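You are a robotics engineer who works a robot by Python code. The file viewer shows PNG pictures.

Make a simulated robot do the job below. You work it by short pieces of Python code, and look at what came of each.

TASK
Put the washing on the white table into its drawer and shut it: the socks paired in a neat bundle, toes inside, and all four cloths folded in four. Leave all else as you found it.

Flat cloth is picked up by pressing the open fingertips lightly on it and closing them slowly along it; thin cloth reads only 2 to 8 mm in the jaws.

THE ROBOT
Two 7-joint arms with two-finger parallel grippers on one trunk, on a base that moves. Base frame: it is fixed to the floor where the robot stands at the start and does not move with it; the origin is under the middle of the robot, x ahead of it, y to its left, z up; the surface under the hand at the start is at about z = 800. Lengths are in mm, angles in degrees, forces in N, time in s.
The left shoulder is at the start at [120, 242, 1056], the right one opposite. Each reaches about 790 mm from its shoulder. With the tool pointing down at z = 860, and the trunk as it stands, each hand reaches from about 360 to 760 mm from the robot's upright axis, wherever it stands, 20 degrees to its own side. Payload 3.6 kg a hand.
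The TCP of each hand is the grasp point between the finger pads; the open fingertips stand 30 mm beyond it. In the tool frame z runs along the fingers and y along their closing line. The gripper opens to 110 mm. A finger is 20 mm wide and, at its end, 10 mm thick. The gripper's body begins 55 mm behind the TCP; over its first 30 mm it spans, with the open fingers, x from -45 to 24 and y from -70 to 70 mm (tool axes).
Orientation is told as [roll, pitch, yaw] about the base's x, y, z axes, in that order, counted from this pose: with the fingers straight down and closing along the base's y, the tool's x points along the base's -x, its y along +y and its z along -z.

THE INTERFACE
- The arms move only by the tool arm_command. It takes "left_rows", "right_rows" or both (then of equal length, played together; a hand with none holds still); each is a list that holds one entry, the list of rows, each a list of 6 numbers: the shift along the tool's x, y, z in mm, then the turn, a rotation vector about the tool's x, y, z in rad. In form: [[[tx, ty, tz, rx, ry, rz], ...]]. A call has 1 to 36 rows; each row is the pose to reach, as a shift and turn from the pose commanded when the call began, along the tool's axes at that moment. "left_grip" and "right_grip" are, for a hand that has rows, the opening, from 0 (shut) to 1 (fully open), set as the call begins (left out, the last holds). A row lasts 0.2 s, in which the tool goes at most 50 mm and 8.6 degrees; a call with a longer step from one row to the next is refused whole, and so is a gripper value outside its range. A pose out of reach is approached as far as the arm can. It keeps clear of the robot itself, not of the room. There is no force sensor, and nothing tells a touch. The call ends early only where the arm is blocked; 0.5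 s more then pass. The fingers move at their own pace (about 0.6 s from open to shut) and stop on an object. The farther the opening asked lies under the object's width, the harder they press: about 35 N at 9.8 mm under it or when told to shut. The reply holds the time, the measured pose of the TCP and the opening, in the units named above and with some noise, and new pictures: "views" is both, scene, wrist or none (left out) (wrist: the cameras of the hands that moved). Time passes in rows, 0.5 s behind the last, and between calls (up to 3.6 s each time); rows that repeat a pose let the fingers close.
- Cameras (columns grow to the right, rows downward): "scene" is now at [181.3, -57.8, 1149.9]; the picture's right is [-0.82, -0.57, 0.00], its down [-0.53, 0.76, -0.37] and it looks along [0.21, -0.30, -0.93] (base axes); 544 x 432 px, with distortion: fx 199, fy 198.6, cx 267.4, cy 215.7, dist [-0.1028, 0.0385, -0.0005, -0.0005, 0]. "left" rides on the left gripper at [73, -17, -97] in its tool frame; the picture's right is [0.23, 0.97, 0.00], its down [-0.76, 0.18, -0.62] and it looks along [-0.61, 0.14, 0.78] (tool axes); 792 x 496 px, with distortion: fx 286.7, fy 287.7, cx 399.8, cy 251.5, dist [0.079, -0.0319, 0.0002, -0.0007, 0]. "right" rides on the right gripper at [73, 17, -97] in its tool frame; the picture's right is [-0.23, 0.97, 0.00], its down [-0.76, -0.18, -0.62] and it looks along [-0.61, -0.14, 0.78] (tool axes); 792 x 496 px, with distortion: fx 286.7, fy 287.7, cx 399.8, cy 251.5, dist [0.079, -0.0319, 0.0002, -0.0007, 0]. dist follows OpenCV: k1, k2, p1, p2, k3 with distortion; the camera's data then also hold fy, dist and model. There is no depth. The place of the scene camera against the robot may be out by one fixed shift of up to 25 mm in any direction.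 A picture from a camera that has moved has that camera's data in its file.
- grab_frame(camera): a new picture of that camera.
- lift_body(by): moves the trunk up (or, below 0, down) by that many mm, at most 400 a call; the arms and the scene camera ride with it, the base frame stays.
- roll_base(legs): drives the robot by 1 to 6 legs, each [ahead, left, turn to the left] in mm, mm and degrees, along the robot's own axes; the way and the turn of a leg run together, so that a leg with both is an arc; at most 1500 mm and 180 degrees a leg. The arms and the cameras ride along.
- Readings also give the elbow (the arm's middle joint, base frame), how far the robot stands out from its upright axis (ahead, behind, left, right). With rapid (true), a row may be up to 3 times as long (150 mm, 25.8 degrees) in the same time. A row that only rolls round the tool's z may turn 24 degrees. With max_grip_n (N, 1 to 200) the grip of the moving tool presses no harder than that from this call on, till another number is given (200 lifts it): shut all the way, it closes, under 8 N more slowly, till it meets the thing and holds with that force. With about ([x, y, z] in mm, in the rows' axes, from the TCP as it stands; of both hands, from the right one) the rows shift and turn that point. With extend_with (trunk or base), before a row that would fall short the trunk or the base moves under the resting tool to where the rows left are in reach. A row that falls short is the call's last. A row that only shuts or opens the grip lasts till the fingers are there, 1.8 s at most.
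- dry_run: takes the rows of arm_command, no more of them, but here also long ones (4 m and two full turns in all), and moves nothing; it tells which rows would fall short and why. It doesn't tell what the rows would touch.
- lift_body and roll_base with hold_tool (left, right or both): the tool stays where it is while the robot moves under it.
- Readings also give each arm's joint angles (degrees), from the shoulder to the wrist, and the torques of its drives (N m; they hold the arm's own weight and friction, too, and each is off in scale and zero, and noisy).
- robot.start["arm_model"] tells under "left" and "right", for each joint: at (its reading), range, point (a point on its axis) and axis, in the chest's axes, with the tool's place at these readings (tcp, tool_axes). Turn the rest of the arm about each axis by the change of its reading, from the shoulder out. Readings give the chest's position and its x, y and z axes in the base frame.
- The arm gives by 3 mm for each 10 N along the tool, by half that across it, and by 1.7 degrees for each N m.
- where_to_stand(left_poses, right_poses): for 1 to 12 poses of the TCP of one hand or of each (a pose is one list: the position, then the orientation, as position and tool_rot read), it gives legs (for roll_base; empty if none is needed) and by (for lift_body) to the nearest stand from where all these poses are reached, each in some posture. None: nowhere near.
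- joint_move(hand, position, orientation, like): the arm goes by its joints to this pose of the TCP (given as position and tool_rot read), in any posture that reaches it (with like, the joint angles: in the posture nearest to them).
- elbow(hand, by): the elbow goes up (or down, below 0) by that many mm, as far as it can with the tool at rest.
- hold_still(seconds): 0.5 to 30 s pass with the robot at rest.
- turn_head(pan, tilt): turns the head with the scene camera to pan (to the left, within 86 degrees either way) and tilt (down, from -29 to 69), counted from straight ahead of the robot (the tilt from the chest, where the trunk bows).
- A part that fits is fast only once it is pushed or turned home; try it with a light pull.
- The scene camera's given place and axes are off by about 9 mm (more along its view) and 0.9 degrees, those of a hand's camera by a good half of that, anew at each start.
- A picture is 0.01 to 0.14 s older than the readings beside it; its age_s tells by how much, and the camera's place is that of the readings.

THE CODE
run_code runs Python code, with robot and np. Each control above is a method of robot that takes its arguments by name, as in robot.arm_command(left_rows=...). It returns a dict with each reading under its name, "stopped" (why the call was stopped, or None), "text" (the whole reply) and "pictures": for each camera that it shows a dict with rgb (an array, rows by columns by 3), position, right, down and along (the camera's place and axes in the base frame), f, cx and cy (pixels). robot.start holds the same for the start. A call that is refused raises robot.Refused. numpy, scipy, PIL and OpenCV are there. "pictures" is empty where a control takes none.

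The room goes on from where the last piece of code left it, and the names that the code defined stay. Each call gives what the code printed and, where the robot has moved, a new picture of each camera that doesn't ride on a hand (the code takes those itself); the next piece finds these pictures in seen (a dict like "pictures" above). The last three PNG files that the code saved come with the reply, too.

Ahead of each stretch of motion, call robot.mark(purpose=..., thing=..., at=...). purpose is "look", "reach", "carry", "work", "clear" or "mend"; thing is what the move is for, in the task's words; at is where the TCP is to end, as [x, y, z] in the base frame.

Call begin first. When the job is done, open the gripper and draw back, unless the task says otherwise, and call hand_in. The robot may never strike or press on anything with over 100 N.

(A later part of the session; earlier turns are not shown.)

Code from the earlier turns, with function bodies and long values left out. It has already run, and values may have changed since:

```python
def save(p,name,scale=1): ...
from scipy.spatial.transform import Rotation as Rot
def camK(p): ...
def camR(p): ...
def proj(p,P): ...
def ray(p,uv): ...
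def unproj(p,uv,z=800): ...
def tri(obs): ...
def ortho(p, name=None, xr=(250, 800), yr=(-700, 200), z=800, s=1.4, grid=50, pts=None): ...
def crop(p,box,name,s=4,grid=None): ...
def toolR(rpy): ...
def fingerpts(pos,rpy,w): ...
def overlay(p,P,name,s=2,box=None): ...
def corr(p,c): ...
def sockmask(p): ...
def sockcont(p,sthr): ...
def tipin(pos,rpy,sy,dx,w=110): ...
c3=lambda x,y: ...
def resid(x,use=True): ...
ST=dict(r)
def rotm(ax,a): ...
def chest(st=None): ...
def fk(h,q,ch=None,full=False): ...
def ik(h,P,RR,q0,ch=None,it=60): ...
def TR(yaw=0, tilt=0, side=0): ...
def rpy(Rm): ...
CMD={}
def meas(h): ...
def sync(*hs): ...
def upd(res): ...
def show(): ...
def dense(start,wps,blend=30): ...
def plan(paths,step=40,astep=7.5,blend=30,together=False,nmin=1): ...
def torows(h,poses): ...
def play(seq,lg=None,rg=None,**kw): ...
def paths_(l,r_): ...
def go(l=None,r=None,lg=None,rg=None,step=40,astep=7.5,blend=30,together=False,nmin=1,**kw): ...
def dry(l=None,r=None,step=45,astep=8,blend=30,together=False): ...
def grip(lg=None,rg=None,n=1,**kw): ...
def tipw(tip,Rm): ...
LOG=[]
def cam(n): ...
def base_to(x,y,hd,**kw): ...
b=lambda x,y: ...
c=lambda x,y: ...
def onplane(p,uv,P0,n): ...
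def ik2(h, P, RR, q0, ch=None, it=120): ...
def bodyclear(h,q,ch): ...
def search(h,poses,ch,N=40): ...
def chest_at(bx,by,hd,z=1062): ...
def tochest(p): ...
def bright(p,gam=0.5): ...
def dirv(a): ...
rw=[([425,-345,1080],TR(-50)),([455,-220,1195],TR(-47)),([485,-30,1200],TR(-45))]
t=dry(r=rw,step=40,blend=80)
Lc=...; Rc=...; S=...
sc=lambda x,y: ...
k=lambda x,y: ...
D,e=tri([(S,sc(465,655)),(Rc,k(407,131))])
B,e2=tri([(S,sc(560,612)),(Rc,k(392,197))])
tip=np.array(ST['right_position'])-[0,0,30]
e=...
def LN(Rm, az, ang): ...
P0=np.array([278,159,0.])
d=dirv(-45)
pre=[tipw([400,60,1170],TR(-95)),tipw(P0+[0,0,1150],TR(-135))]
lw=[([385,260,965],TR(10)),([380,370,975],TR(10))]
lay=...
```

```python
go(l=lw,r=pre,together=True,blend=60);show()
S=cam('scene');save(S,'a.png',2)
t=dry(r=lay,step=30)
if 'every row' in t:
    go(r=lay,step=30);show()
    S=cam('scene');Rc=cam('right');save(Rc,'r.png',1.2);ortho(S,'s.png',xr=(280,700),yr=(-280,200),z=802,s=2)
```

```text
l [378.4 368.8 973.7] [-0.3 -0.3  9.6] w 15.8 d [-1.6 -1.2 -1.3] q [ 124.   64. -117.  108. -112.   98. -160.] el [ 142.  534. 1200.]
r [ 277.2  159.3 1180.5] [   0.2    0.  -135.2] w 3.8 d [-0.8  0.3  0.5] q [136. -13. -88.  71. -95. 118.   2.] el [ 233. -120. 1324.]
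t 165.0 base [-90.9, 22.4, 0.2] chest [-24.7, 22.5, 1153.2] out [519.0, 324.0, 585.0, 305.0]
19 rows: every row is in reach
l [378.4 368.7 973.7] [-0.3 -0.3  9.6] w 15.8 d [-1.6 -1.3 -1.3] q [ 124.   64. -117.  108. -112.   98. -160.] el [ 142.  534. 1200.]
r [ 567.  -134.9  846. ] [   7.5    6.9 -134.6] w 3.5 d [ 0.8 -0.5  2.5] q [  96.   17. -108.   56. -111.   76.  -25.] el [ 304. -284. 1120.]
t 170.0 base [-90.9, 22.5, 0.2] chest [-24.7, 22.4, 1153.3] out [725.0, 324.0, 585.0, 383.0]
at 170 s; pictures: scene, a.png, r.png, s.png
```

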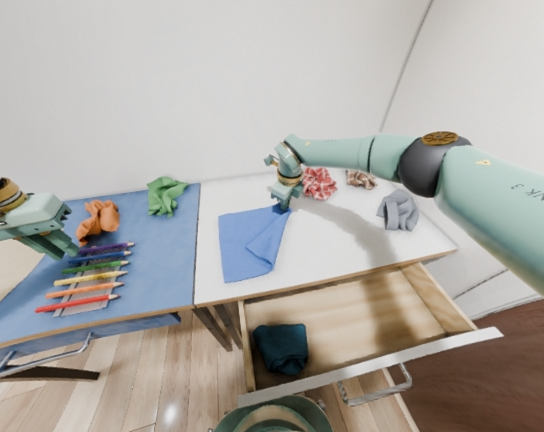

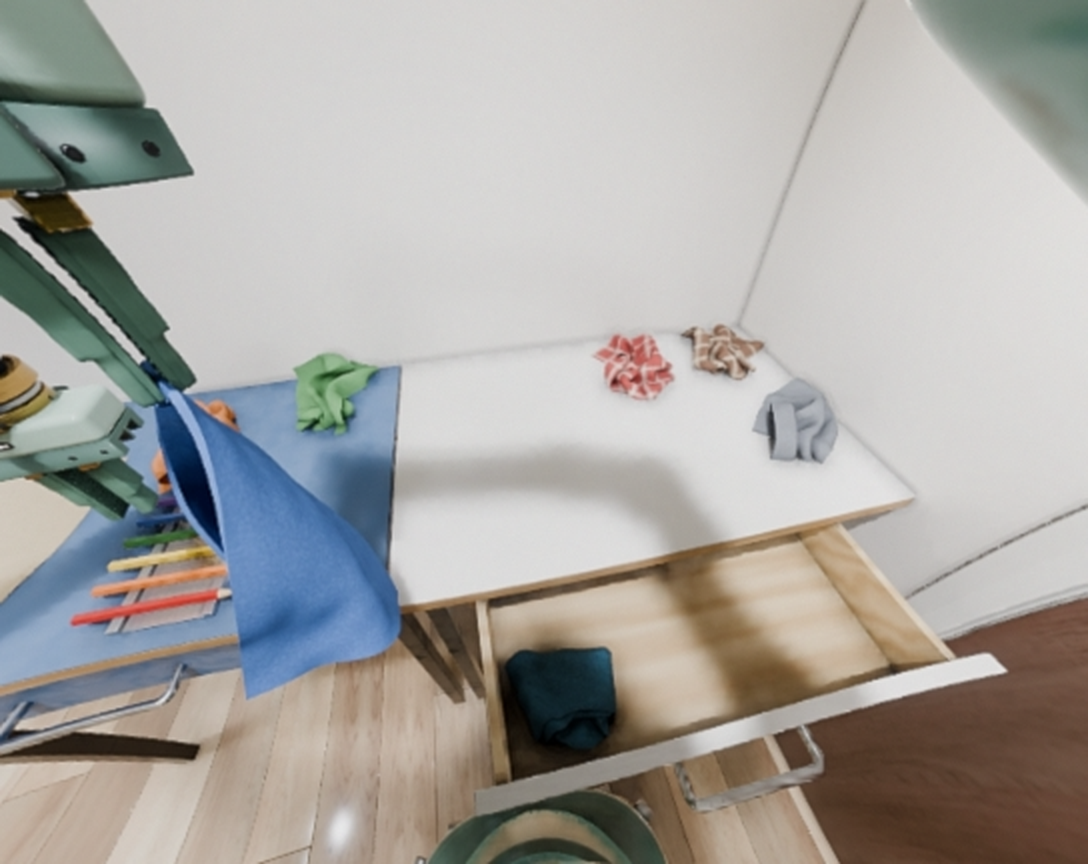

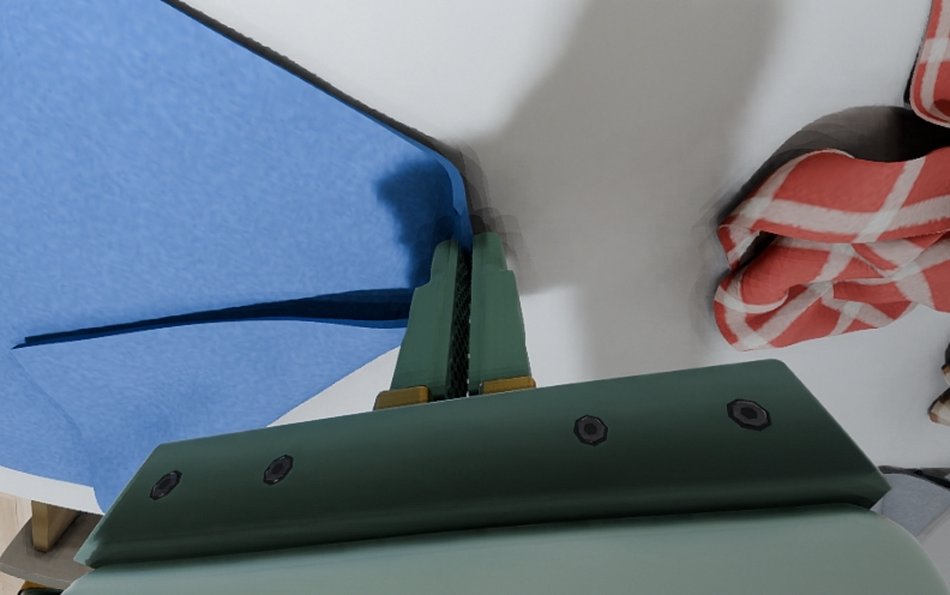

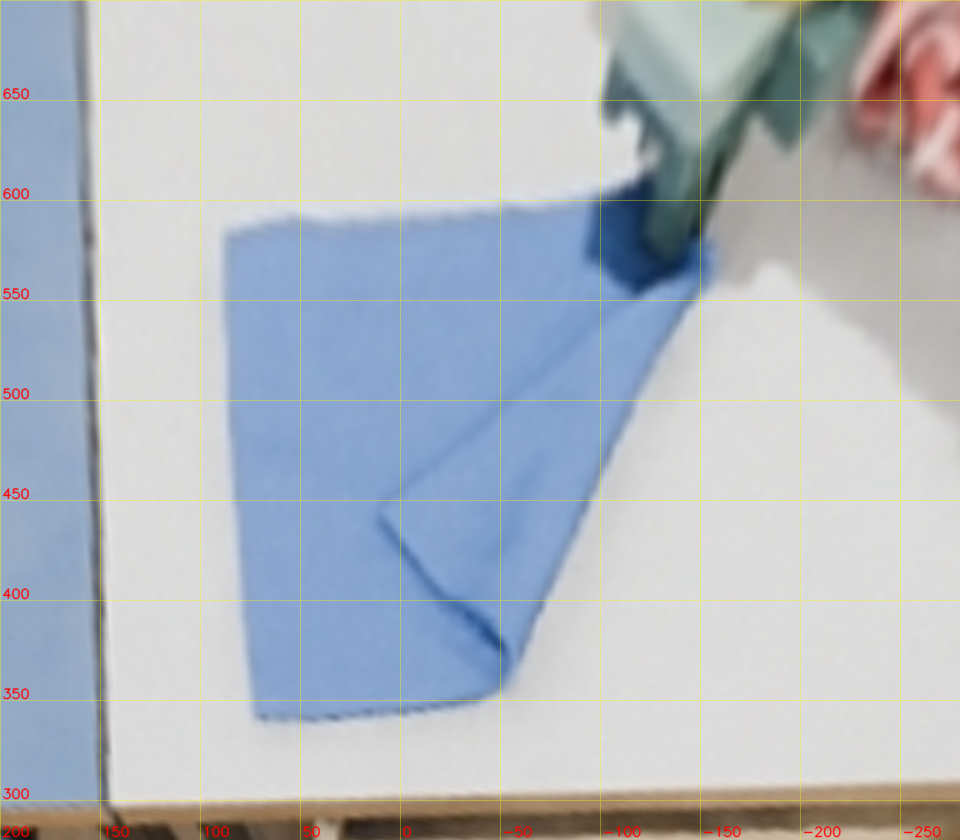

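```python
robot.mark(purpose="reach", thing="blue cloth's second corner", at=[570,73,831])
Dp=np.array([585,88,0.]);Rg=TR(138.5,-12);g=Dp+17*dirv(228.5)
lw=[([480,220,950],TR(75,-4)),tipw(g+[0,0,845],Rg)]
t=dry(l=lw+[tipw(g+[0,0,802],Rg)],astep=8.2)
go(l=lw,lg=36,astep=8.2,max_grip_n=100,blend=60);show()
Lc=cam('left');save(Lc,'a.png',1.2);ortho(Lc,'l.png',xr=(440,660),yr=(-80,160),z=802,s=4,grid=25,pts=[g+18*Rg[:,1],g-18*Rg[:,1]])
```

```text
18 rows: every row is in reach
l [569.5  78.6 875.7] [ -0.2  12.2 138.4] w 35.8 d [ 0.4 -0.8  1.4] q [  93.    5.  -95.   46. -114.   81.  -24.] el [ 304.  263. 1108.]
r [ 566.9 -134.8  846.1] [   7.4    6.9 -134.6] w 3.5 d [ 0.7 -0.4  2.6] q [  96.   17. -108.   56. -111.   76.  -25.] el [ 304. -284. 1120.]
t 173.8 base [-90.9, 22.5, 0.2] chest [-24.6, 22.4, 1153.2] out [732.0, 324.0, 311.0, 383.0]
at 174 s; pictures: scene, a.png, l.png
```

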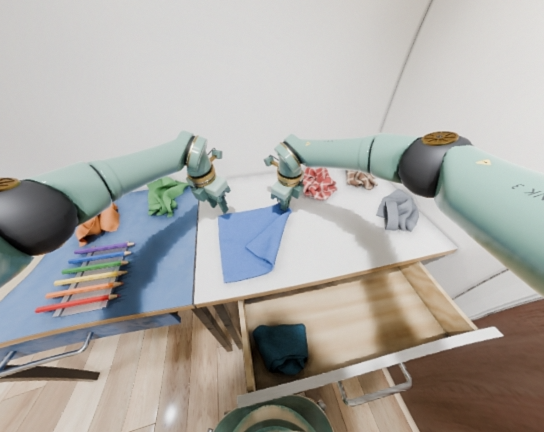

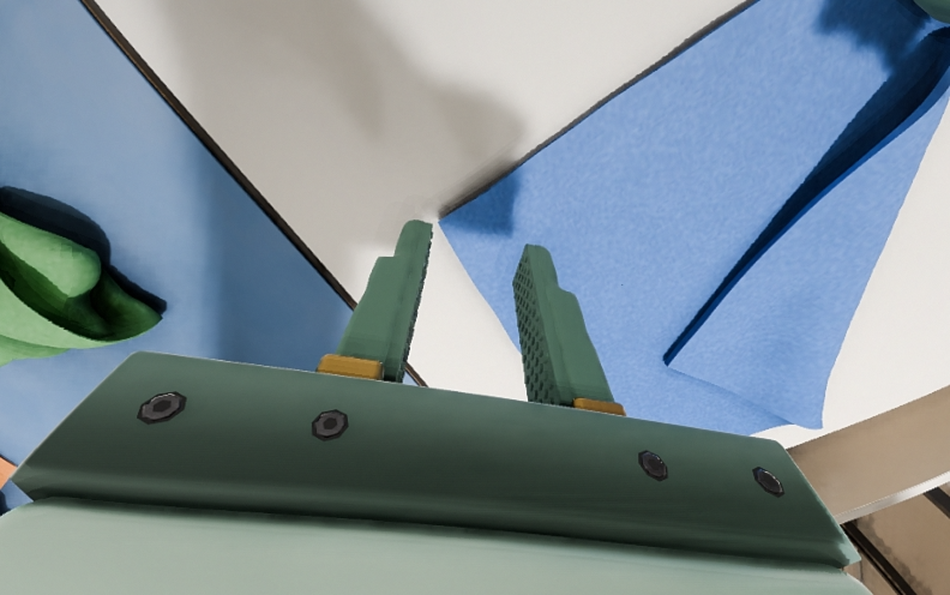

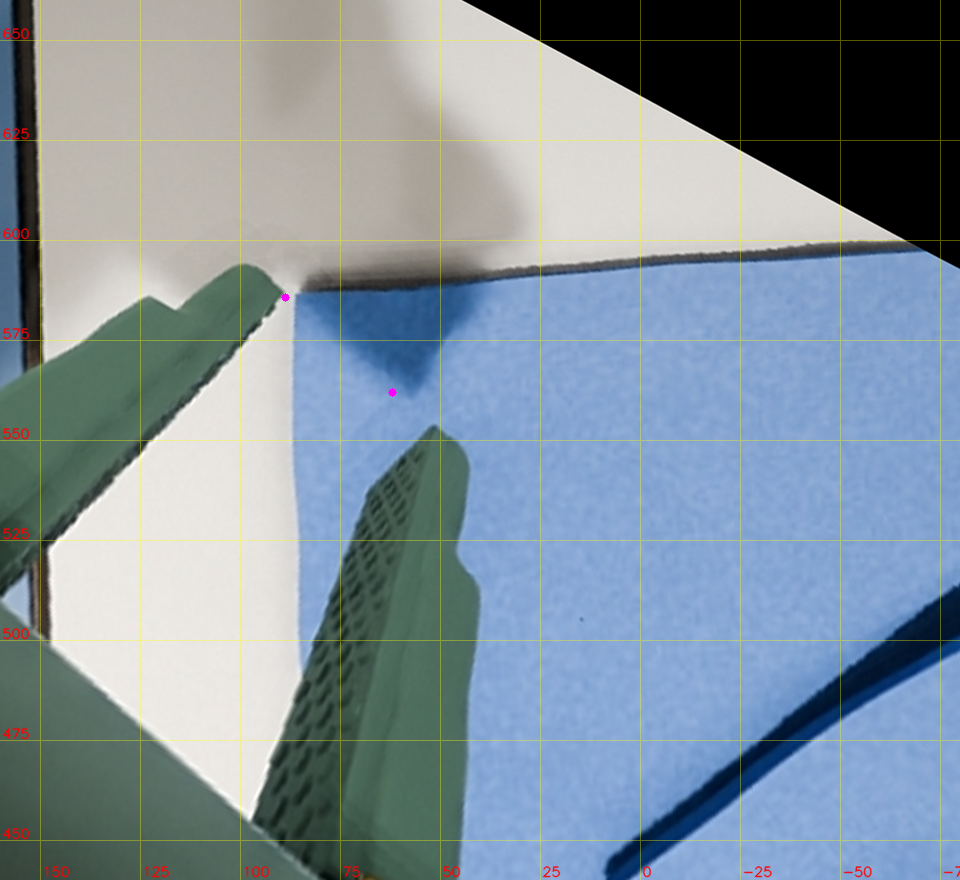

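```python
g=np.array([586.5,86,0])+16*dirv(228.5)+4*dirv(-41.5)
go(l=[tipw(g+[0,0,802],Rg)],r=[(CMD['right'][0]+[2,10,0],None)],step=13);show()
grip(lg=0,max_grip_n=25);show()
Lc=cam('left');crop(Lc,(250,80,600,330),'a.png',3)
def tips(h):
    P,Rm=CMD[h];return P+30*Rm[:,2]
print(tips('left'),tips('right'),np.linalg.norm(tips('left')-tips('right')))
```

```text
l [574.1  74.4 834.3] [ -0.1  12.3 138. ] w 35.8 d [-0.1 -1.1  3. ] q [  89.    0.  -95.   36. -113.   77.  -28.] el [ 298.  241. 1088.]
r [ 567.2 -123.6  845.2] [   7.5    6.9 -134.6] w 3.5 d [-1.   0.8  1.7] q [  96.   15. -108.   55. -111.   76.  -24.] el [ 303. -273. 1118.]
t 175.2 base [-90.9, 22.5, 0.2] chest [-24.8, 22.3, 1153.3] out [736.0, 324.0, 296.0, 374.0]
l [574.3  74.2 834.6] [  0.1  12.6 138.1] w 0.0 d [ 0.1 -1.3  3.3] q [  89.    1.  -95.   36. -113.   77.  -29.] el [ 296.  241. 1084.]
r [ 567.4 -123.9  845. ] [   7.4    6.9 -134.6] w 3.5 d [-0.8  0.5  1.5] q [  96.   15. -108.   55. -110.   76.  -24.] el [ 305. -276. 1118.]
t 176.5 base [-90.9, 22.5, 0.2] chest [-24.7, 22.3, 1153.3] out [737.0, 324.0, 296.0, 374.0]
[578.9  71.4 802. ] [ 573.4 -124.4  814. ] 196.2584271037272
at 177 s; pictures: scene, a.png
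```

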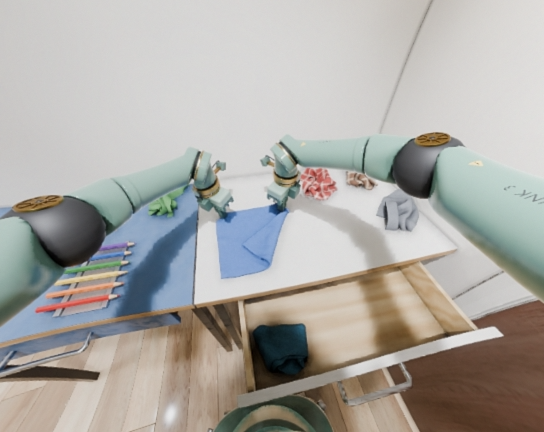

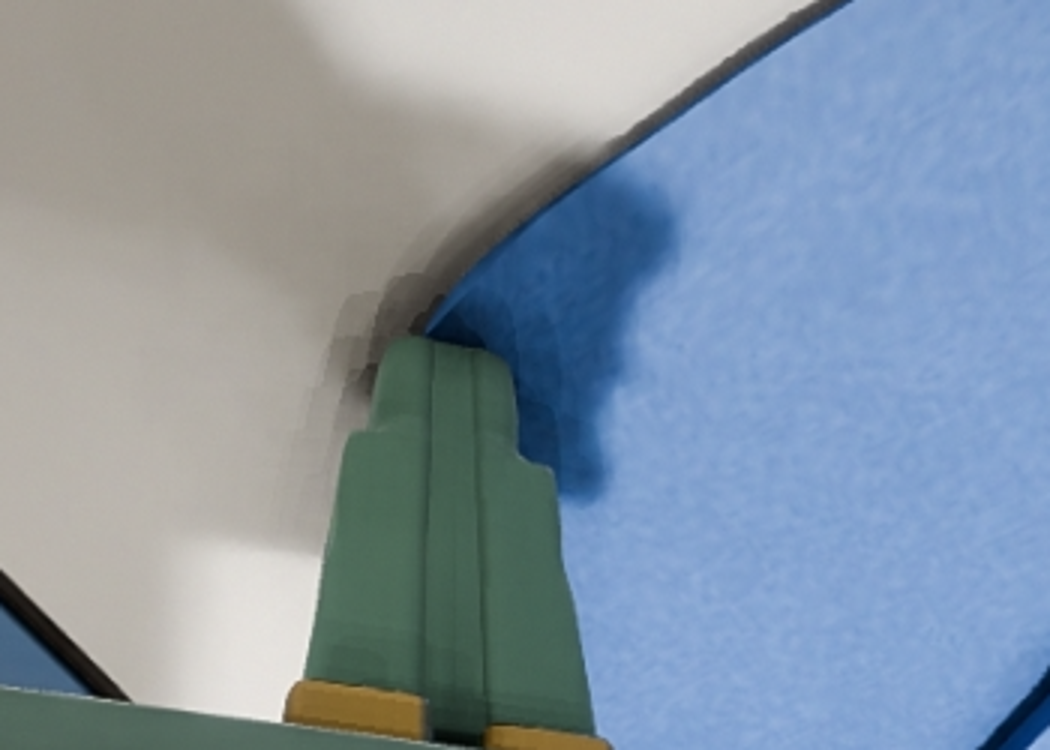

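```python
robot.mark(purpose="mend", thing="blue cloth's second corner", at=[574,74,831])
Rg=TR(138.5,-6)
seq={'left':[tipw(g+[0,0,818],Rg),tipw(g+[-2,-2,830],Rg),tipw(g+[-2,-2,832],Rg)]}
play({'left':seq['left'][:1]})
Lc=cam('left');crop(Lc,(250,80,600,330),'b.png',3)
play({'left':seq['left'][1:]},lg=38,max_grip_n=100);show()
Lc=cam('left');crop(Lc,(250,80,600,330),'a.png',3);ortho(Lc,'l.png',xr=(440,660),yr=(-80,160),z=802,s=4,grid=25)
```

```text
l [572.1  70.6 862.3] [ -0.1   7.1 138.5] w 37.8 d [-2.4 -0.8  0.5] q [  92.   -6.  -97.   25. -112.   86.  -36.] el [ 298.  206. 1104.]
r [ 567.5 -124.   844.9] [   7.4    6.8 -134.7] w 3.5 d [-0.7  0.4  1.4] q [  96.   15. -108.   54. -110.   76.  -25.] el [ 302. -272. 1121.]
t 178.4 base [-90.9, 22.5, 0.2] chest [-26.2, 22.4, 1154.7] out [744.0, 324.0, 300.0, 372.0]
at 178 s; pictures: scene, b.png, a.png, l.png
```

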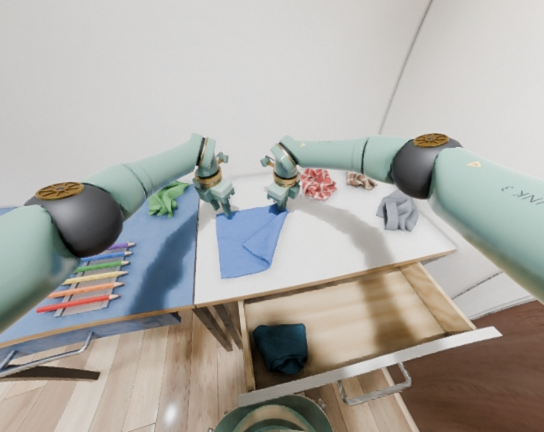

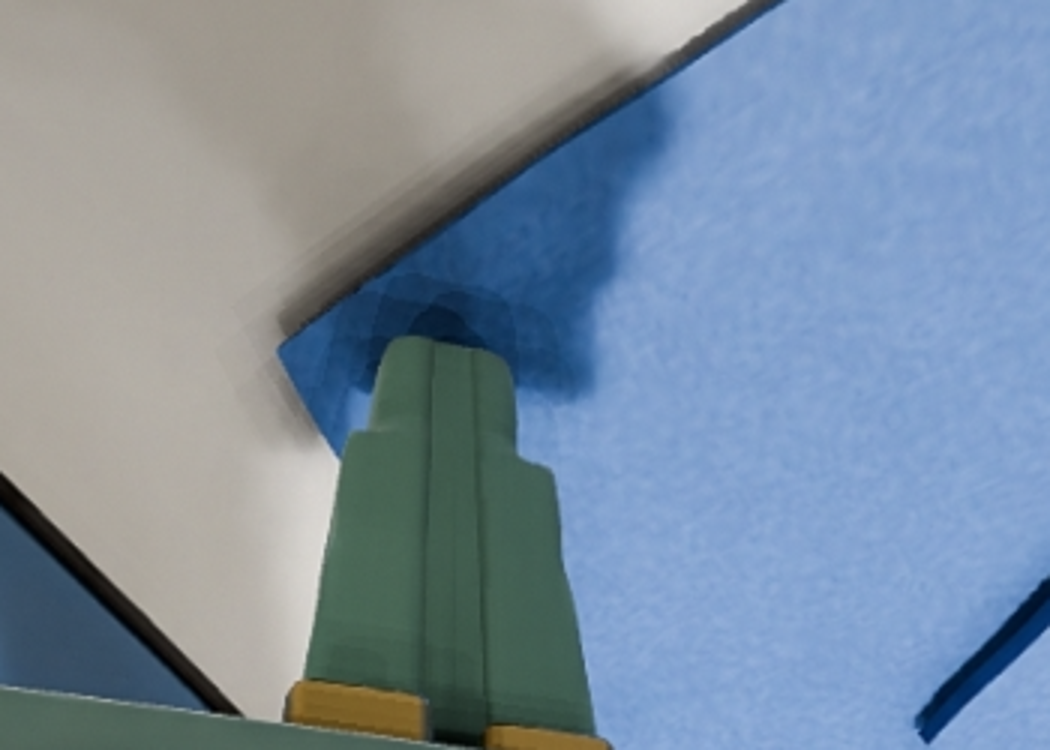

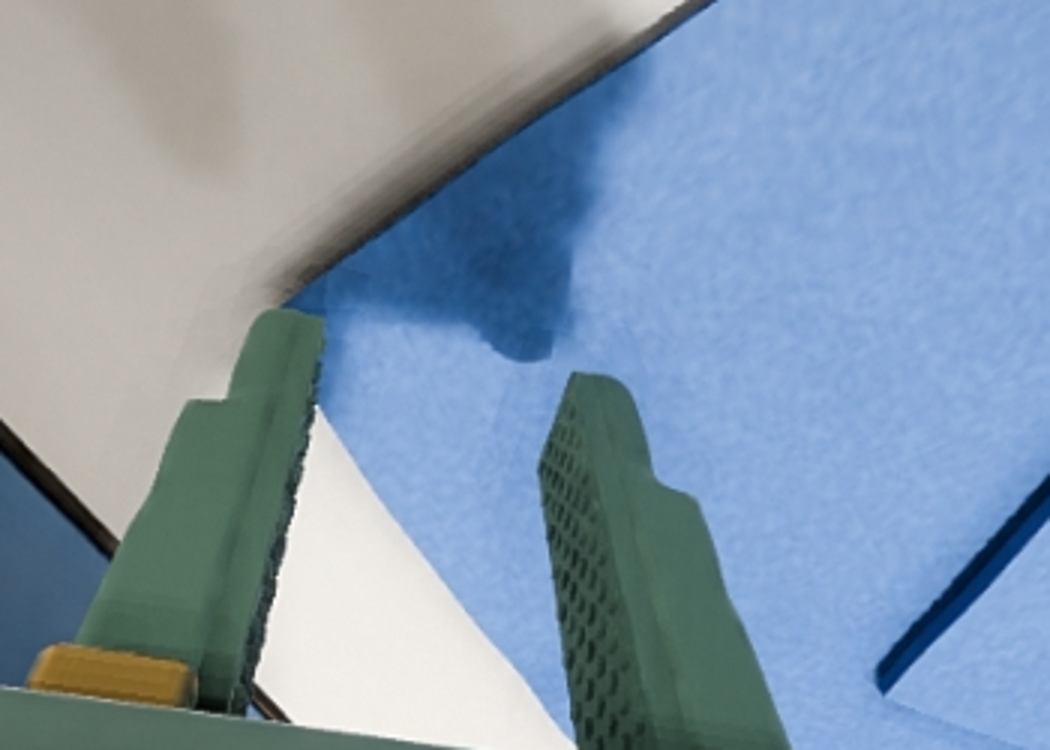

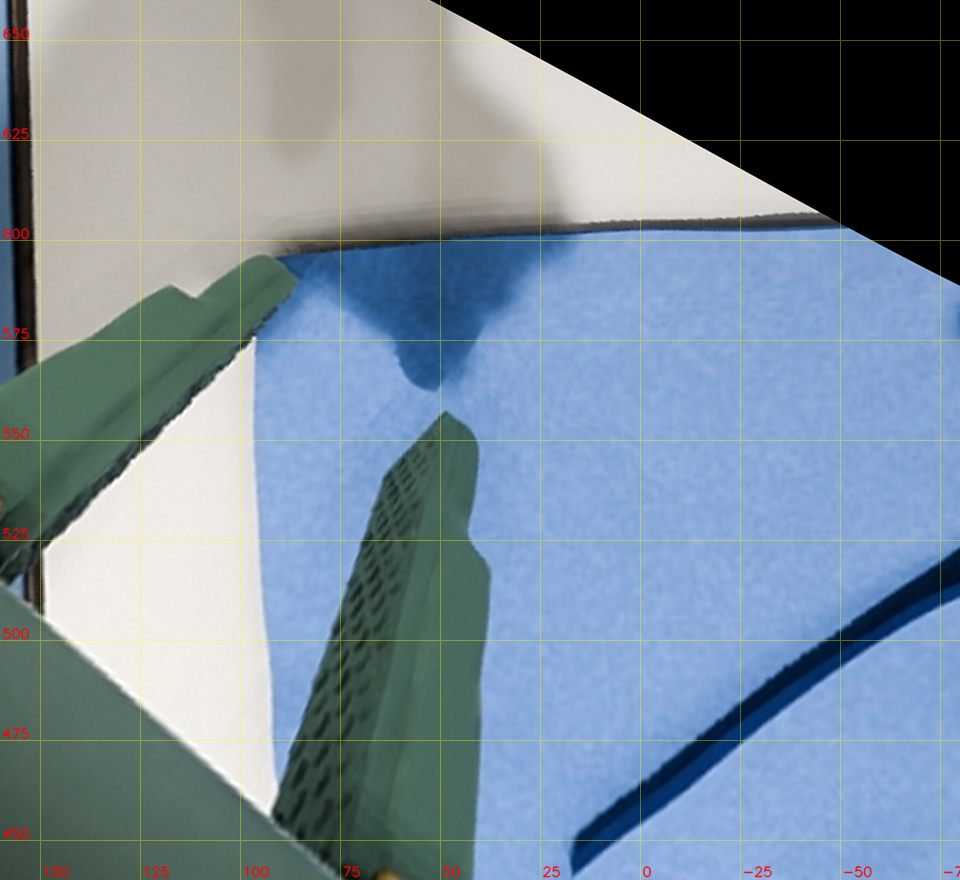

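```python
Rg=TR(138.5,-12,2)
g=np.array([595,97,0])+25*dirv(228.5)+5*dirv(-41.5)
go(l=[tipw(g+[0,0,820],Rg),tipw(g+[0,0,802],Rg)],r=[(CMD['right'][0]+[4,8,0],None)],lg=30,step=9,blend=8);show()
grip(lg=0,max_grip_n=25);show()
Lc=cam('left');crop(Lc,(250,80,600,330),'a.png',3)
print(tips('left'),tips('right'),np.linalg.norm(tips('left')-tips('right')))
```

```text
l [575.7  78.4 833.9] [  1.9  12.9 138.7] w 29.9 d [-2.5 -1.5  2.6] q [  88.   -0.  -94.   31. -110.   77.  -32.] el [ 295.  234. 1086.]
r [ 572.5 -116.   846.7] [   7.5    6.8 -134.8] w 3.5 d [0.3 0.4 3.2] q [  95.   13. -108.   51. -110.   76.  -26.] el [ 304. -260. 1115.]
t 180.4 base [-90.9, 22.5, 0.2] chest [-26.9, 21.6, 1155.3] out [741.0, 324.0, 295.0, 360.0]
l [575.7  78.6 834.1] [  1.8  13.3 138.8] w 0.1 d [-2.5 -1.3  2.8] q [  88.    0.  -94.   33. -111.   76.  -32.] el [ 294.  239. 1084.]
r [ 574.  -116.1  846.4] [   7.5    6.8 -134.7] w 3.5 d [1.8 0.3 2.9] q [  95.   13. -108.   51. -110.   76.  -26.] el [ 304. -260. 1115.]
t 185.6 base [-90.9, 22.5, 0.2] chest [-26.6, 21.6, 1155.3] out [741.0, 324.0, 296.0, 360.0]
[582.2  75.  802. ] [ 577.4 -116.4  814. ] 191.84642075461917
at 186 s; pictures: scene, a.png
```

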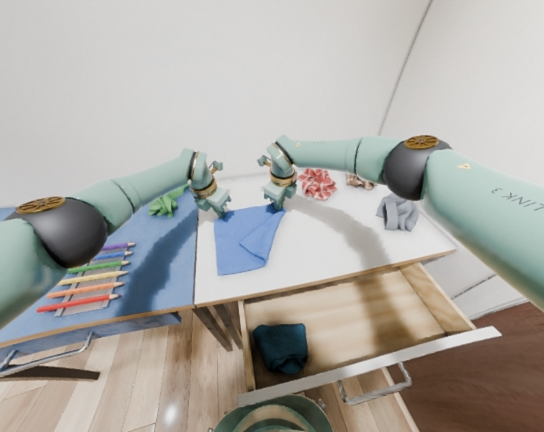

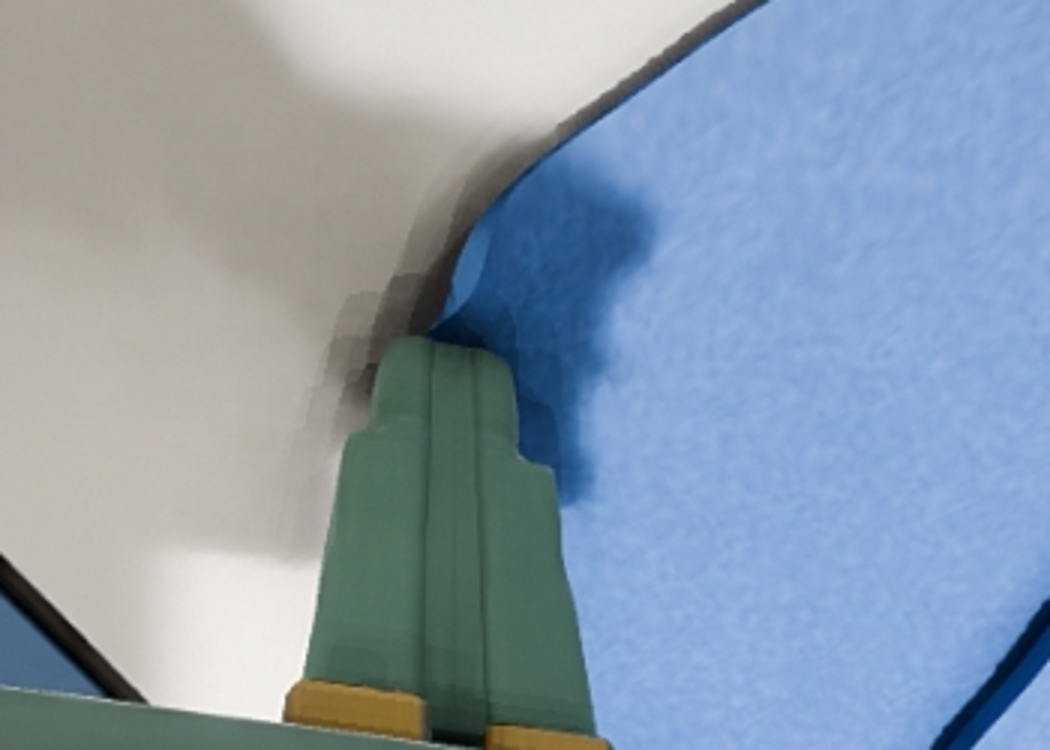

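```python
Rg=TR(138.5,-12,0)
play({'left':[tipw(g+[0,0,818],Rg)]})
Lc=cam('left');crop(Lc,(250,80,600,330),'b.png',3)
play({'left':[tipw(g+[-4,-4,826],Rg),tipw(g+[-6,-6,828],Rg)]},lg=46,max_grip_n=100);show()
Lc=cam('left');crop(Lc,(250,80,600,330),'a.png',3);ortho([p for p in LOG if p['name']=='left'][-2],'l.png',xr=(500,660),yr=(-40,160),z=802,s=5,grid=25)
```

```text
l [567.9  71.7 857.8] [ -0.2  13.3 138.3] w 45.6 d [-3.6 -1.4  0.5] q [  91.    4.  -96.   44. -114.   77.  -23.] el [ 299.  263. 1096.]
r [ 573.2 -116.3  844.8] [   7.4    6.8 -134.7] w 3.5 d [1.  0.1 1.3] q [  95.   13. -108.   51. -110.   76.  -26.] el [ 304. -260. 1115.]
t 187.2 base [-90.9, 22.5, 0.2] chest [-27.0, 22.0, 1155.2] out [731.0, 324.0, 307.0, 360.0]
at 187 s; pictures: scene, b.png, a.png, l.png
```

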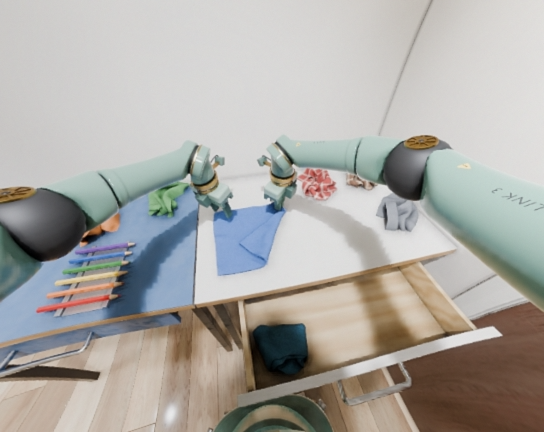

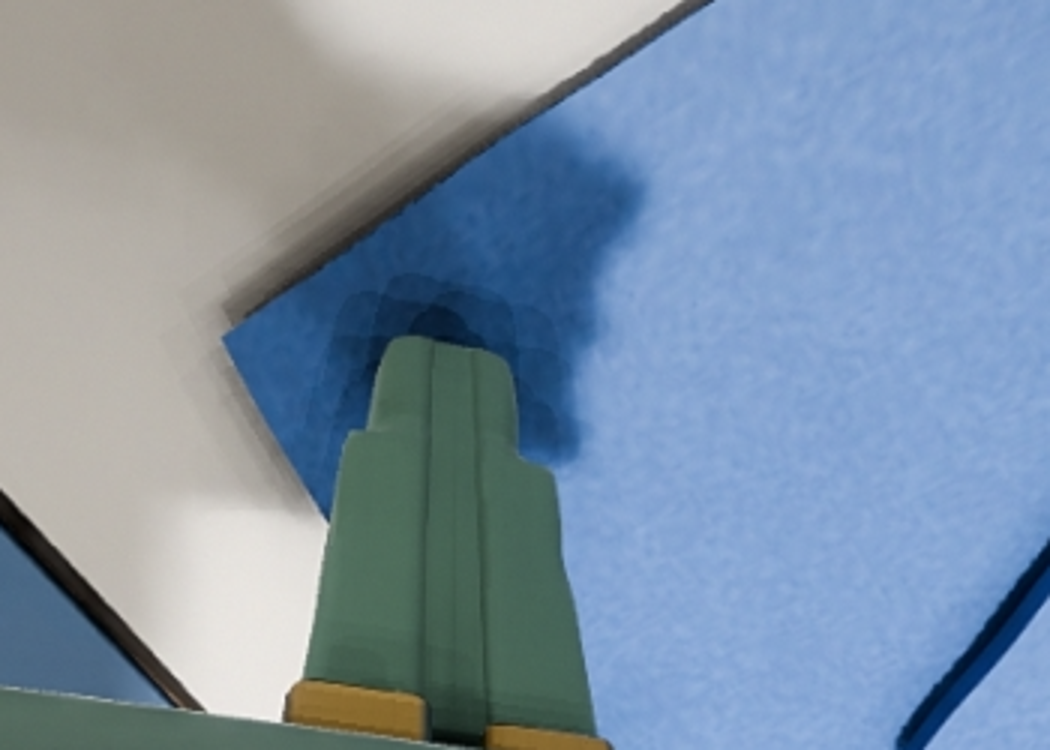

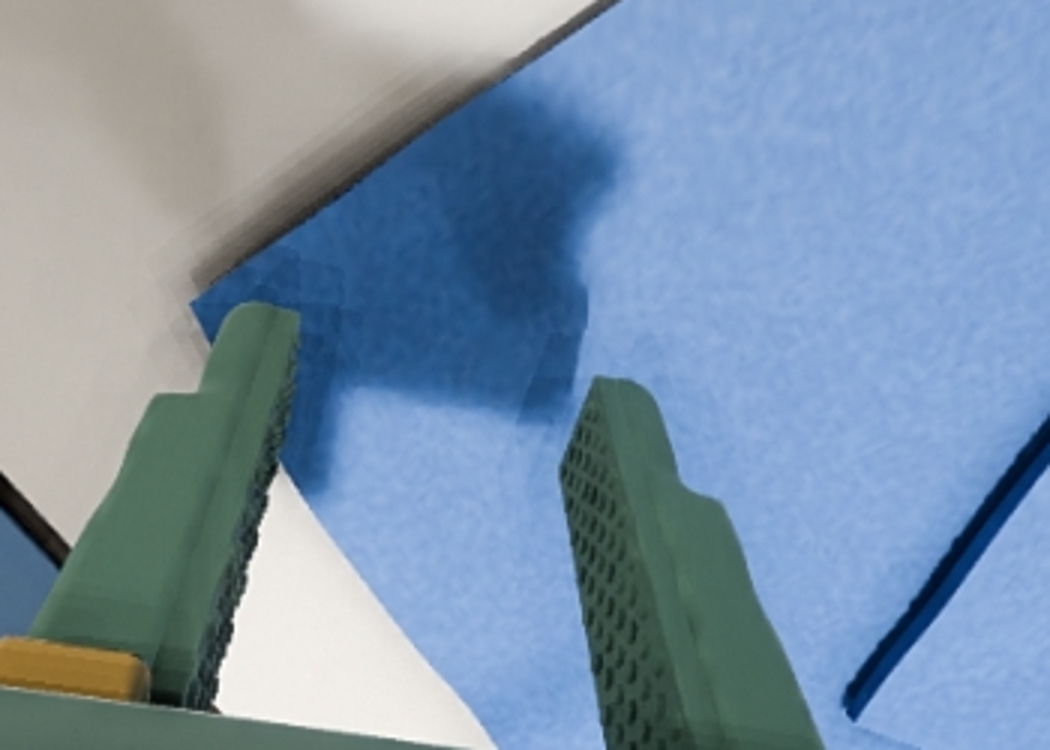

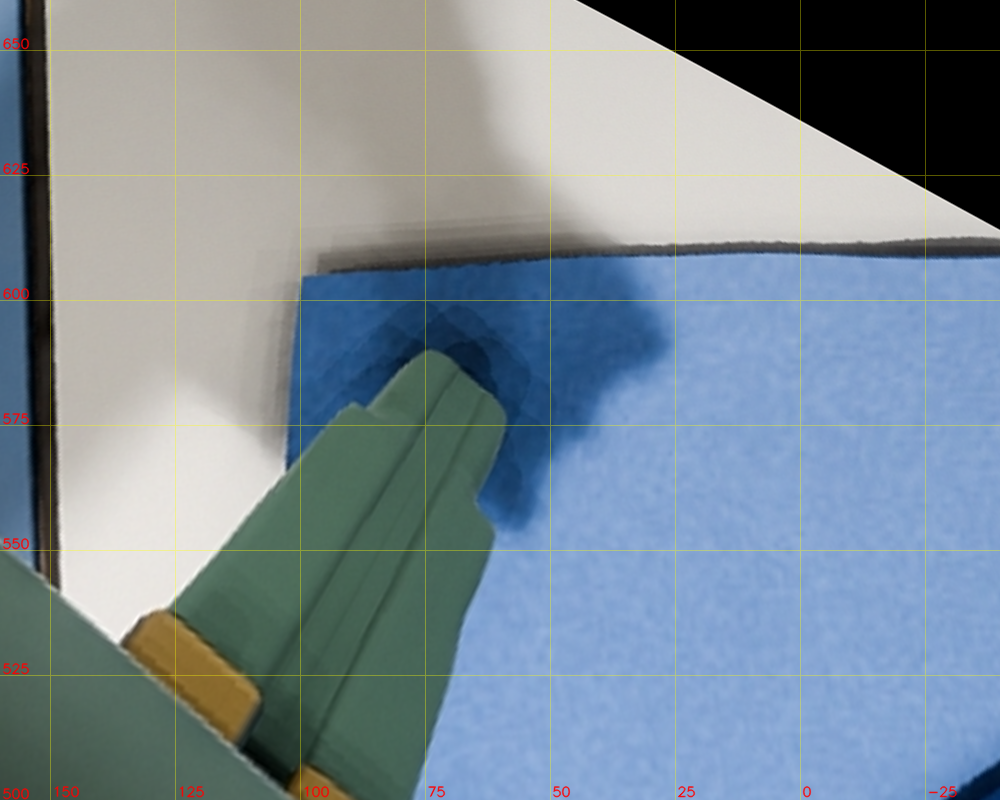

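```python
g=np.array([605,99.5,0])+35*dirv(226)+8*dirv(-44)
Rg=TR(136,-12,0);Ru=TR(136,-1,0)
g2=g+[-36,-4,0]
dry(l=[tipw(g+[0,0,801.5],Rg),tipw(g2+[0,0,799],Ru)])
go(l=[tipw(g+[0,0,815],Rg),tipw(g+[0,0,801.5],Rg)],step=9,blend=6)
go(l=[tipw(g2+[0,0,798.5],Ru)],r=[(CMD['right'][0]+[-34,6,0],None)],step=12,astep=4);show()
Lc=cam('left');crop(Lc,(250,80,600,330),'b.png',3)
play({'left':[CMD['left']]*6},lg=0,max_grip_n=7);show()
Lc=cam('left');crop(Lc,(250,80,600,330),'a.png',3)
print(tips('left'),tips('right'),np.linalg.norm(tips('left')-tips('right')))
```

```text
2 rows: every row is in reach
l [550.   65.2 833.7] [ -0.3   2.6 136. ] w 45.8 d [-0.1  0.1  5.2] q [  89.   -8. -100.   24. -112.   88.  -38.] el [ 291.  191. 1090.]
r [ 538.  -110.4  846. ] [   7.5    6.8 -134.7] w 3.5 d [-0.2  0.   2.5] q [  97.   18. -110.   66. -114.   75.  -15.] el [ 299. -290. 1128.]
t 189.9 base [-90.9, 22.5, 0.2] chest [-27.4, 21.0, 1154.1] out [727.0, 324.0, 302.0, 391.0]
l [548.7  63.3 833.8] [  0.    2.2 135.9] w 7.1 d [-1.4 -1.8  5.3] q [  89.   -8. -100.   23. -112.   89.  -38.] el [ 289.  194. 1086.]
r [ 538.  -110.2  846.1] [   7.5    6.8 -134.7] w 3.5 d [-0.2  0.2  2.6] q [  97.   18. -109.   66. -114.   75.  -15.] el [ 299. -290. 1128.]
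t 194.1 base [-90.9, 22.5, 0.2] chest [-27.5, 21.0, 1154.1] out [726.0, 324.0, 302.0, 391.0]
[550.4  64.8 798.5] [ 543.4 -110.4  814. ] 176.03832930080642
at 194 s; pictures: scene, b.png, a.png
```

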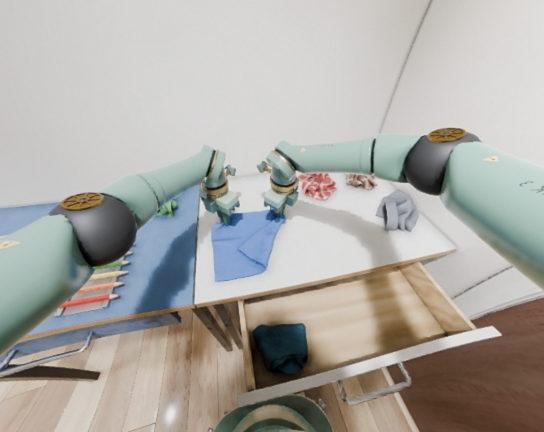

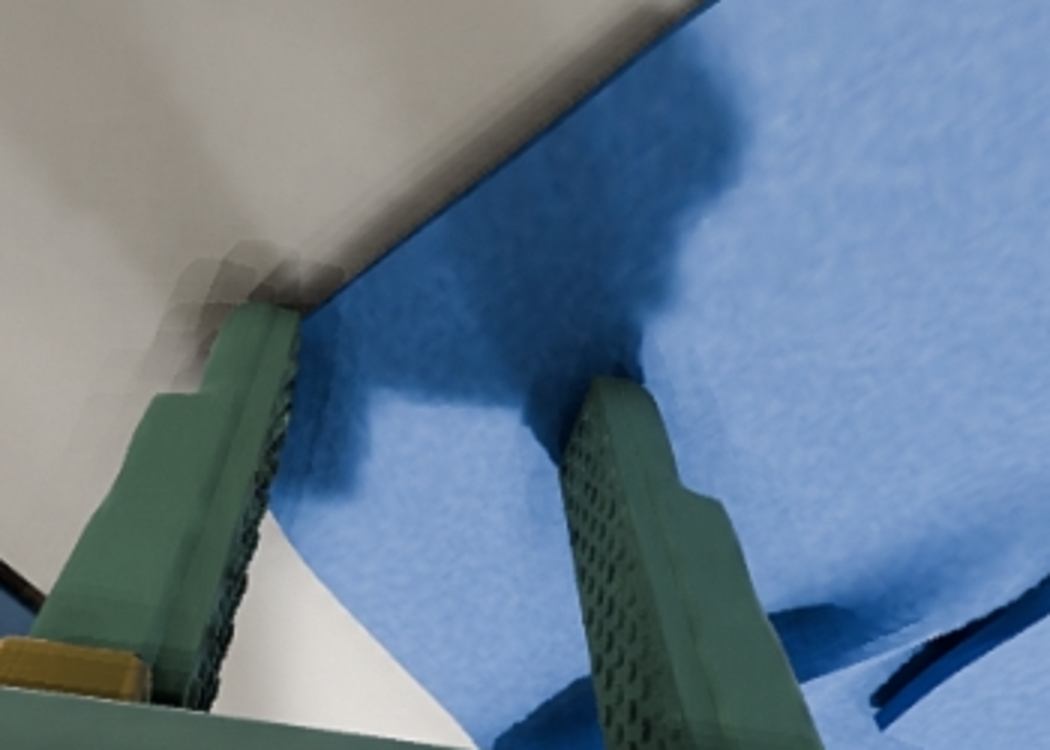

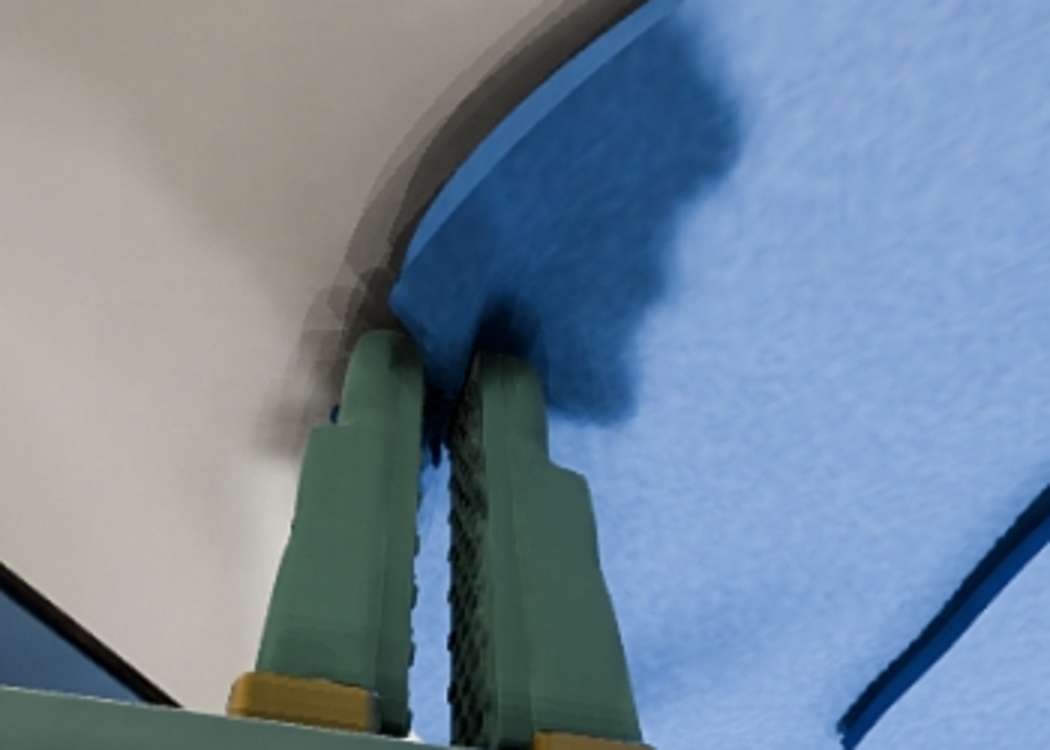

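```python
robot.mark(purpose="work", thing="blue cloth (spread it)", at=[335,66,1062])
def RL(yaw,out,back=0): return LN(LN(TR(yaw),90,out),180,back)
def RR(yaw,out,back=0): return LN(LN(TR(yaw),-90,out),180,back)
yl,yr=56,-122
lw=[tipw([520,62,850],RL(128,12,4)),tipw([430,58,960],RL(108,22)),tipw([335,yl,1036],RL(90,27))]
rw=[tipw([522,-114,865],RR(-127,12,4)),tipw([432,-119,975],RR(-108,22)),tipw([335,yr,1053],RR(-90,27))]
t=dry(l=lw,r=rw,together=True,step=32,blend=60)
if 'every row' in t:
    go(l=lw,r=rw,together=True,step=32,blend=60,max_grip_n=25);show()
    S=cam('scene');save(S,'s.png',2);Lc=cam('left');save(Lc,'l.png',1.1);Rc=cam('right');save(Rc,'r.png',1.1)
```

```text
11 rows: every row is in reach
l [ 329.8   70.5 1058.4] [-0.9 27.6 89.7] w 4.5 d [-5.2  0.9 -4.3] q [ 106.   38.  -81.  118. -101.   84.  -34.] el [ 254.  435. 1182.]
r [ 334.5 -133.7 1082.1] [  0.1  26.7 -90.4] w 3.8 d [-0.5  1.9  2.4] q [116.  57. -89. 120. -90.  88. -52.] el [ 184. -463. 1206.]
t 197.4 base [-90.9, 22.5, 0.2] chest [-25.7, 22.1, 1155.3] out [480.0, 324.0, 477.0, 550.0]
at 198 s; pictures: scene, s.png, l.png, r.png
```

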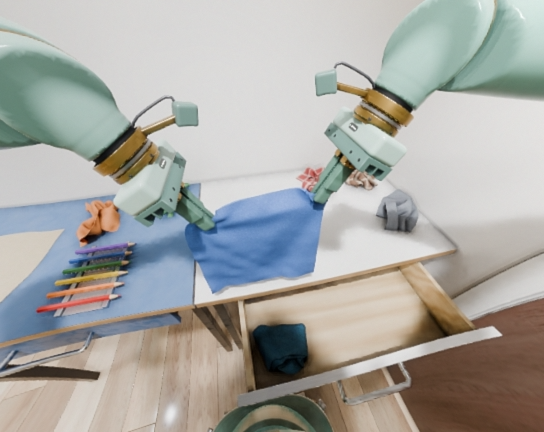

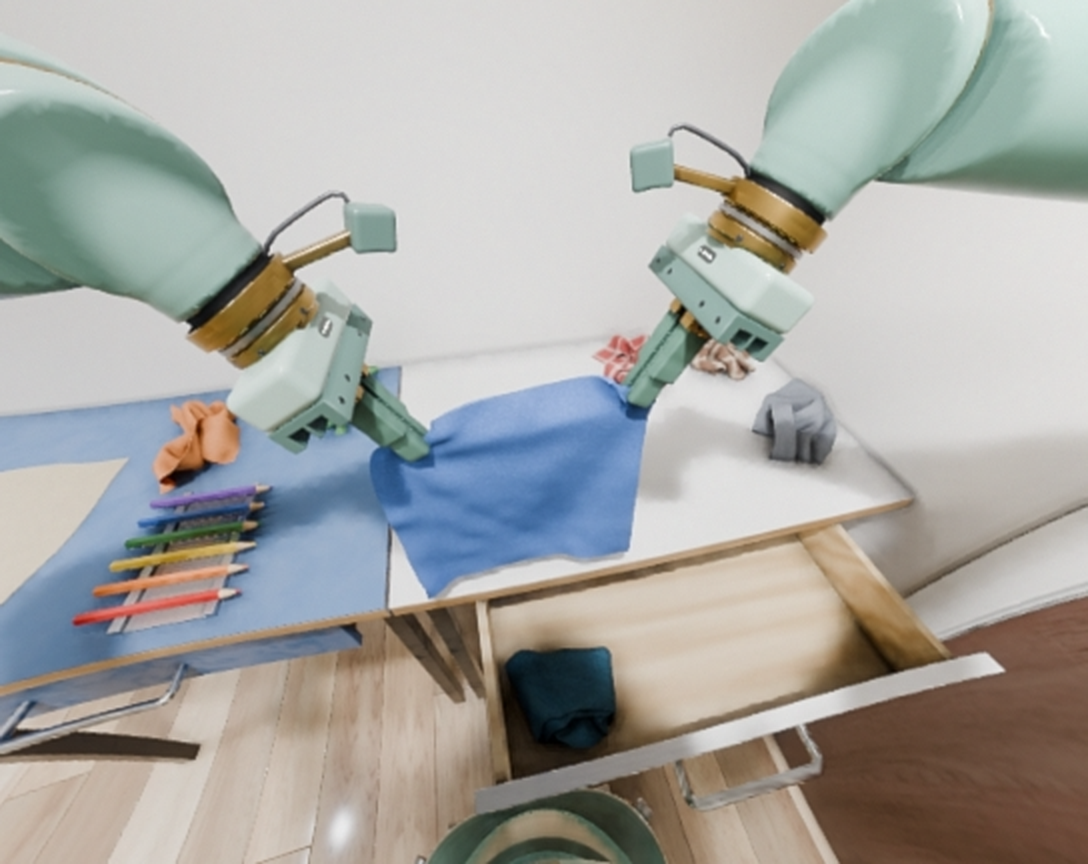

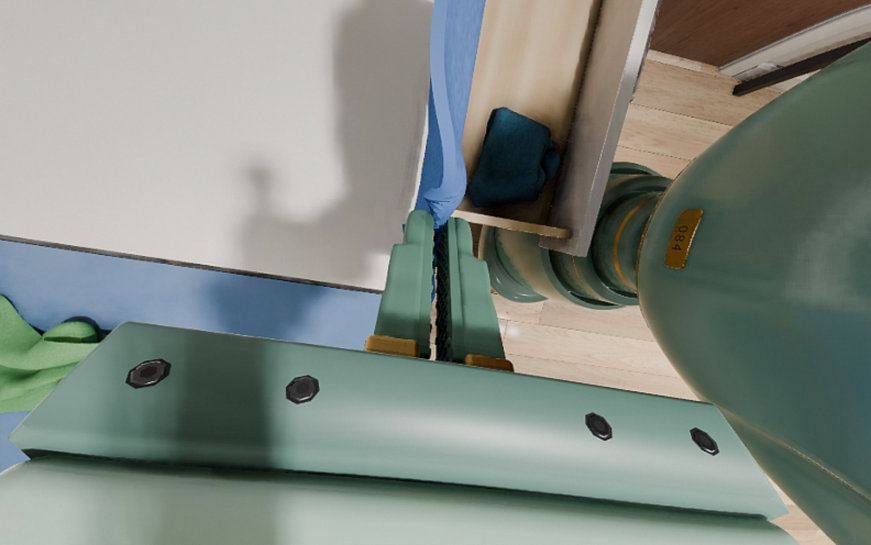

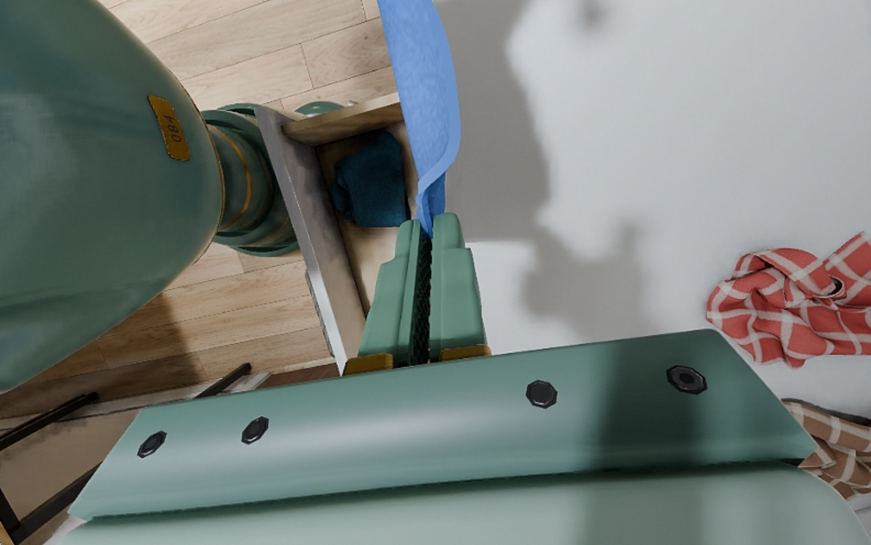

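```python
sync()
crop(S,(170,170,340,310),'a.png',7,10)
print(tips('left'),tips('right'))
print(onplane(S,[(431/2-.5,596/2-.5),(628/2-.5,551/2-.5),(530/2,560/2),(371/2,455/2),(600/2,377/2),(646/2,415/2)],[333,0,0],np.array([1.,0,0])))
```

```text
[ 330.2   56.6 1031.8] [ 334.6 -120.2 1055.3]
[[ 333.   108.4  740.4]
 [ 333.  -161.4  779.1]
 [ 333.   -29.6  797.5]
 [ 333.    99.4 1024.5]
 [ 333.   -90.5 1078.2]
 [ 333.  -137.7 1030.2]]
at 198 s; pictures: a.png
```

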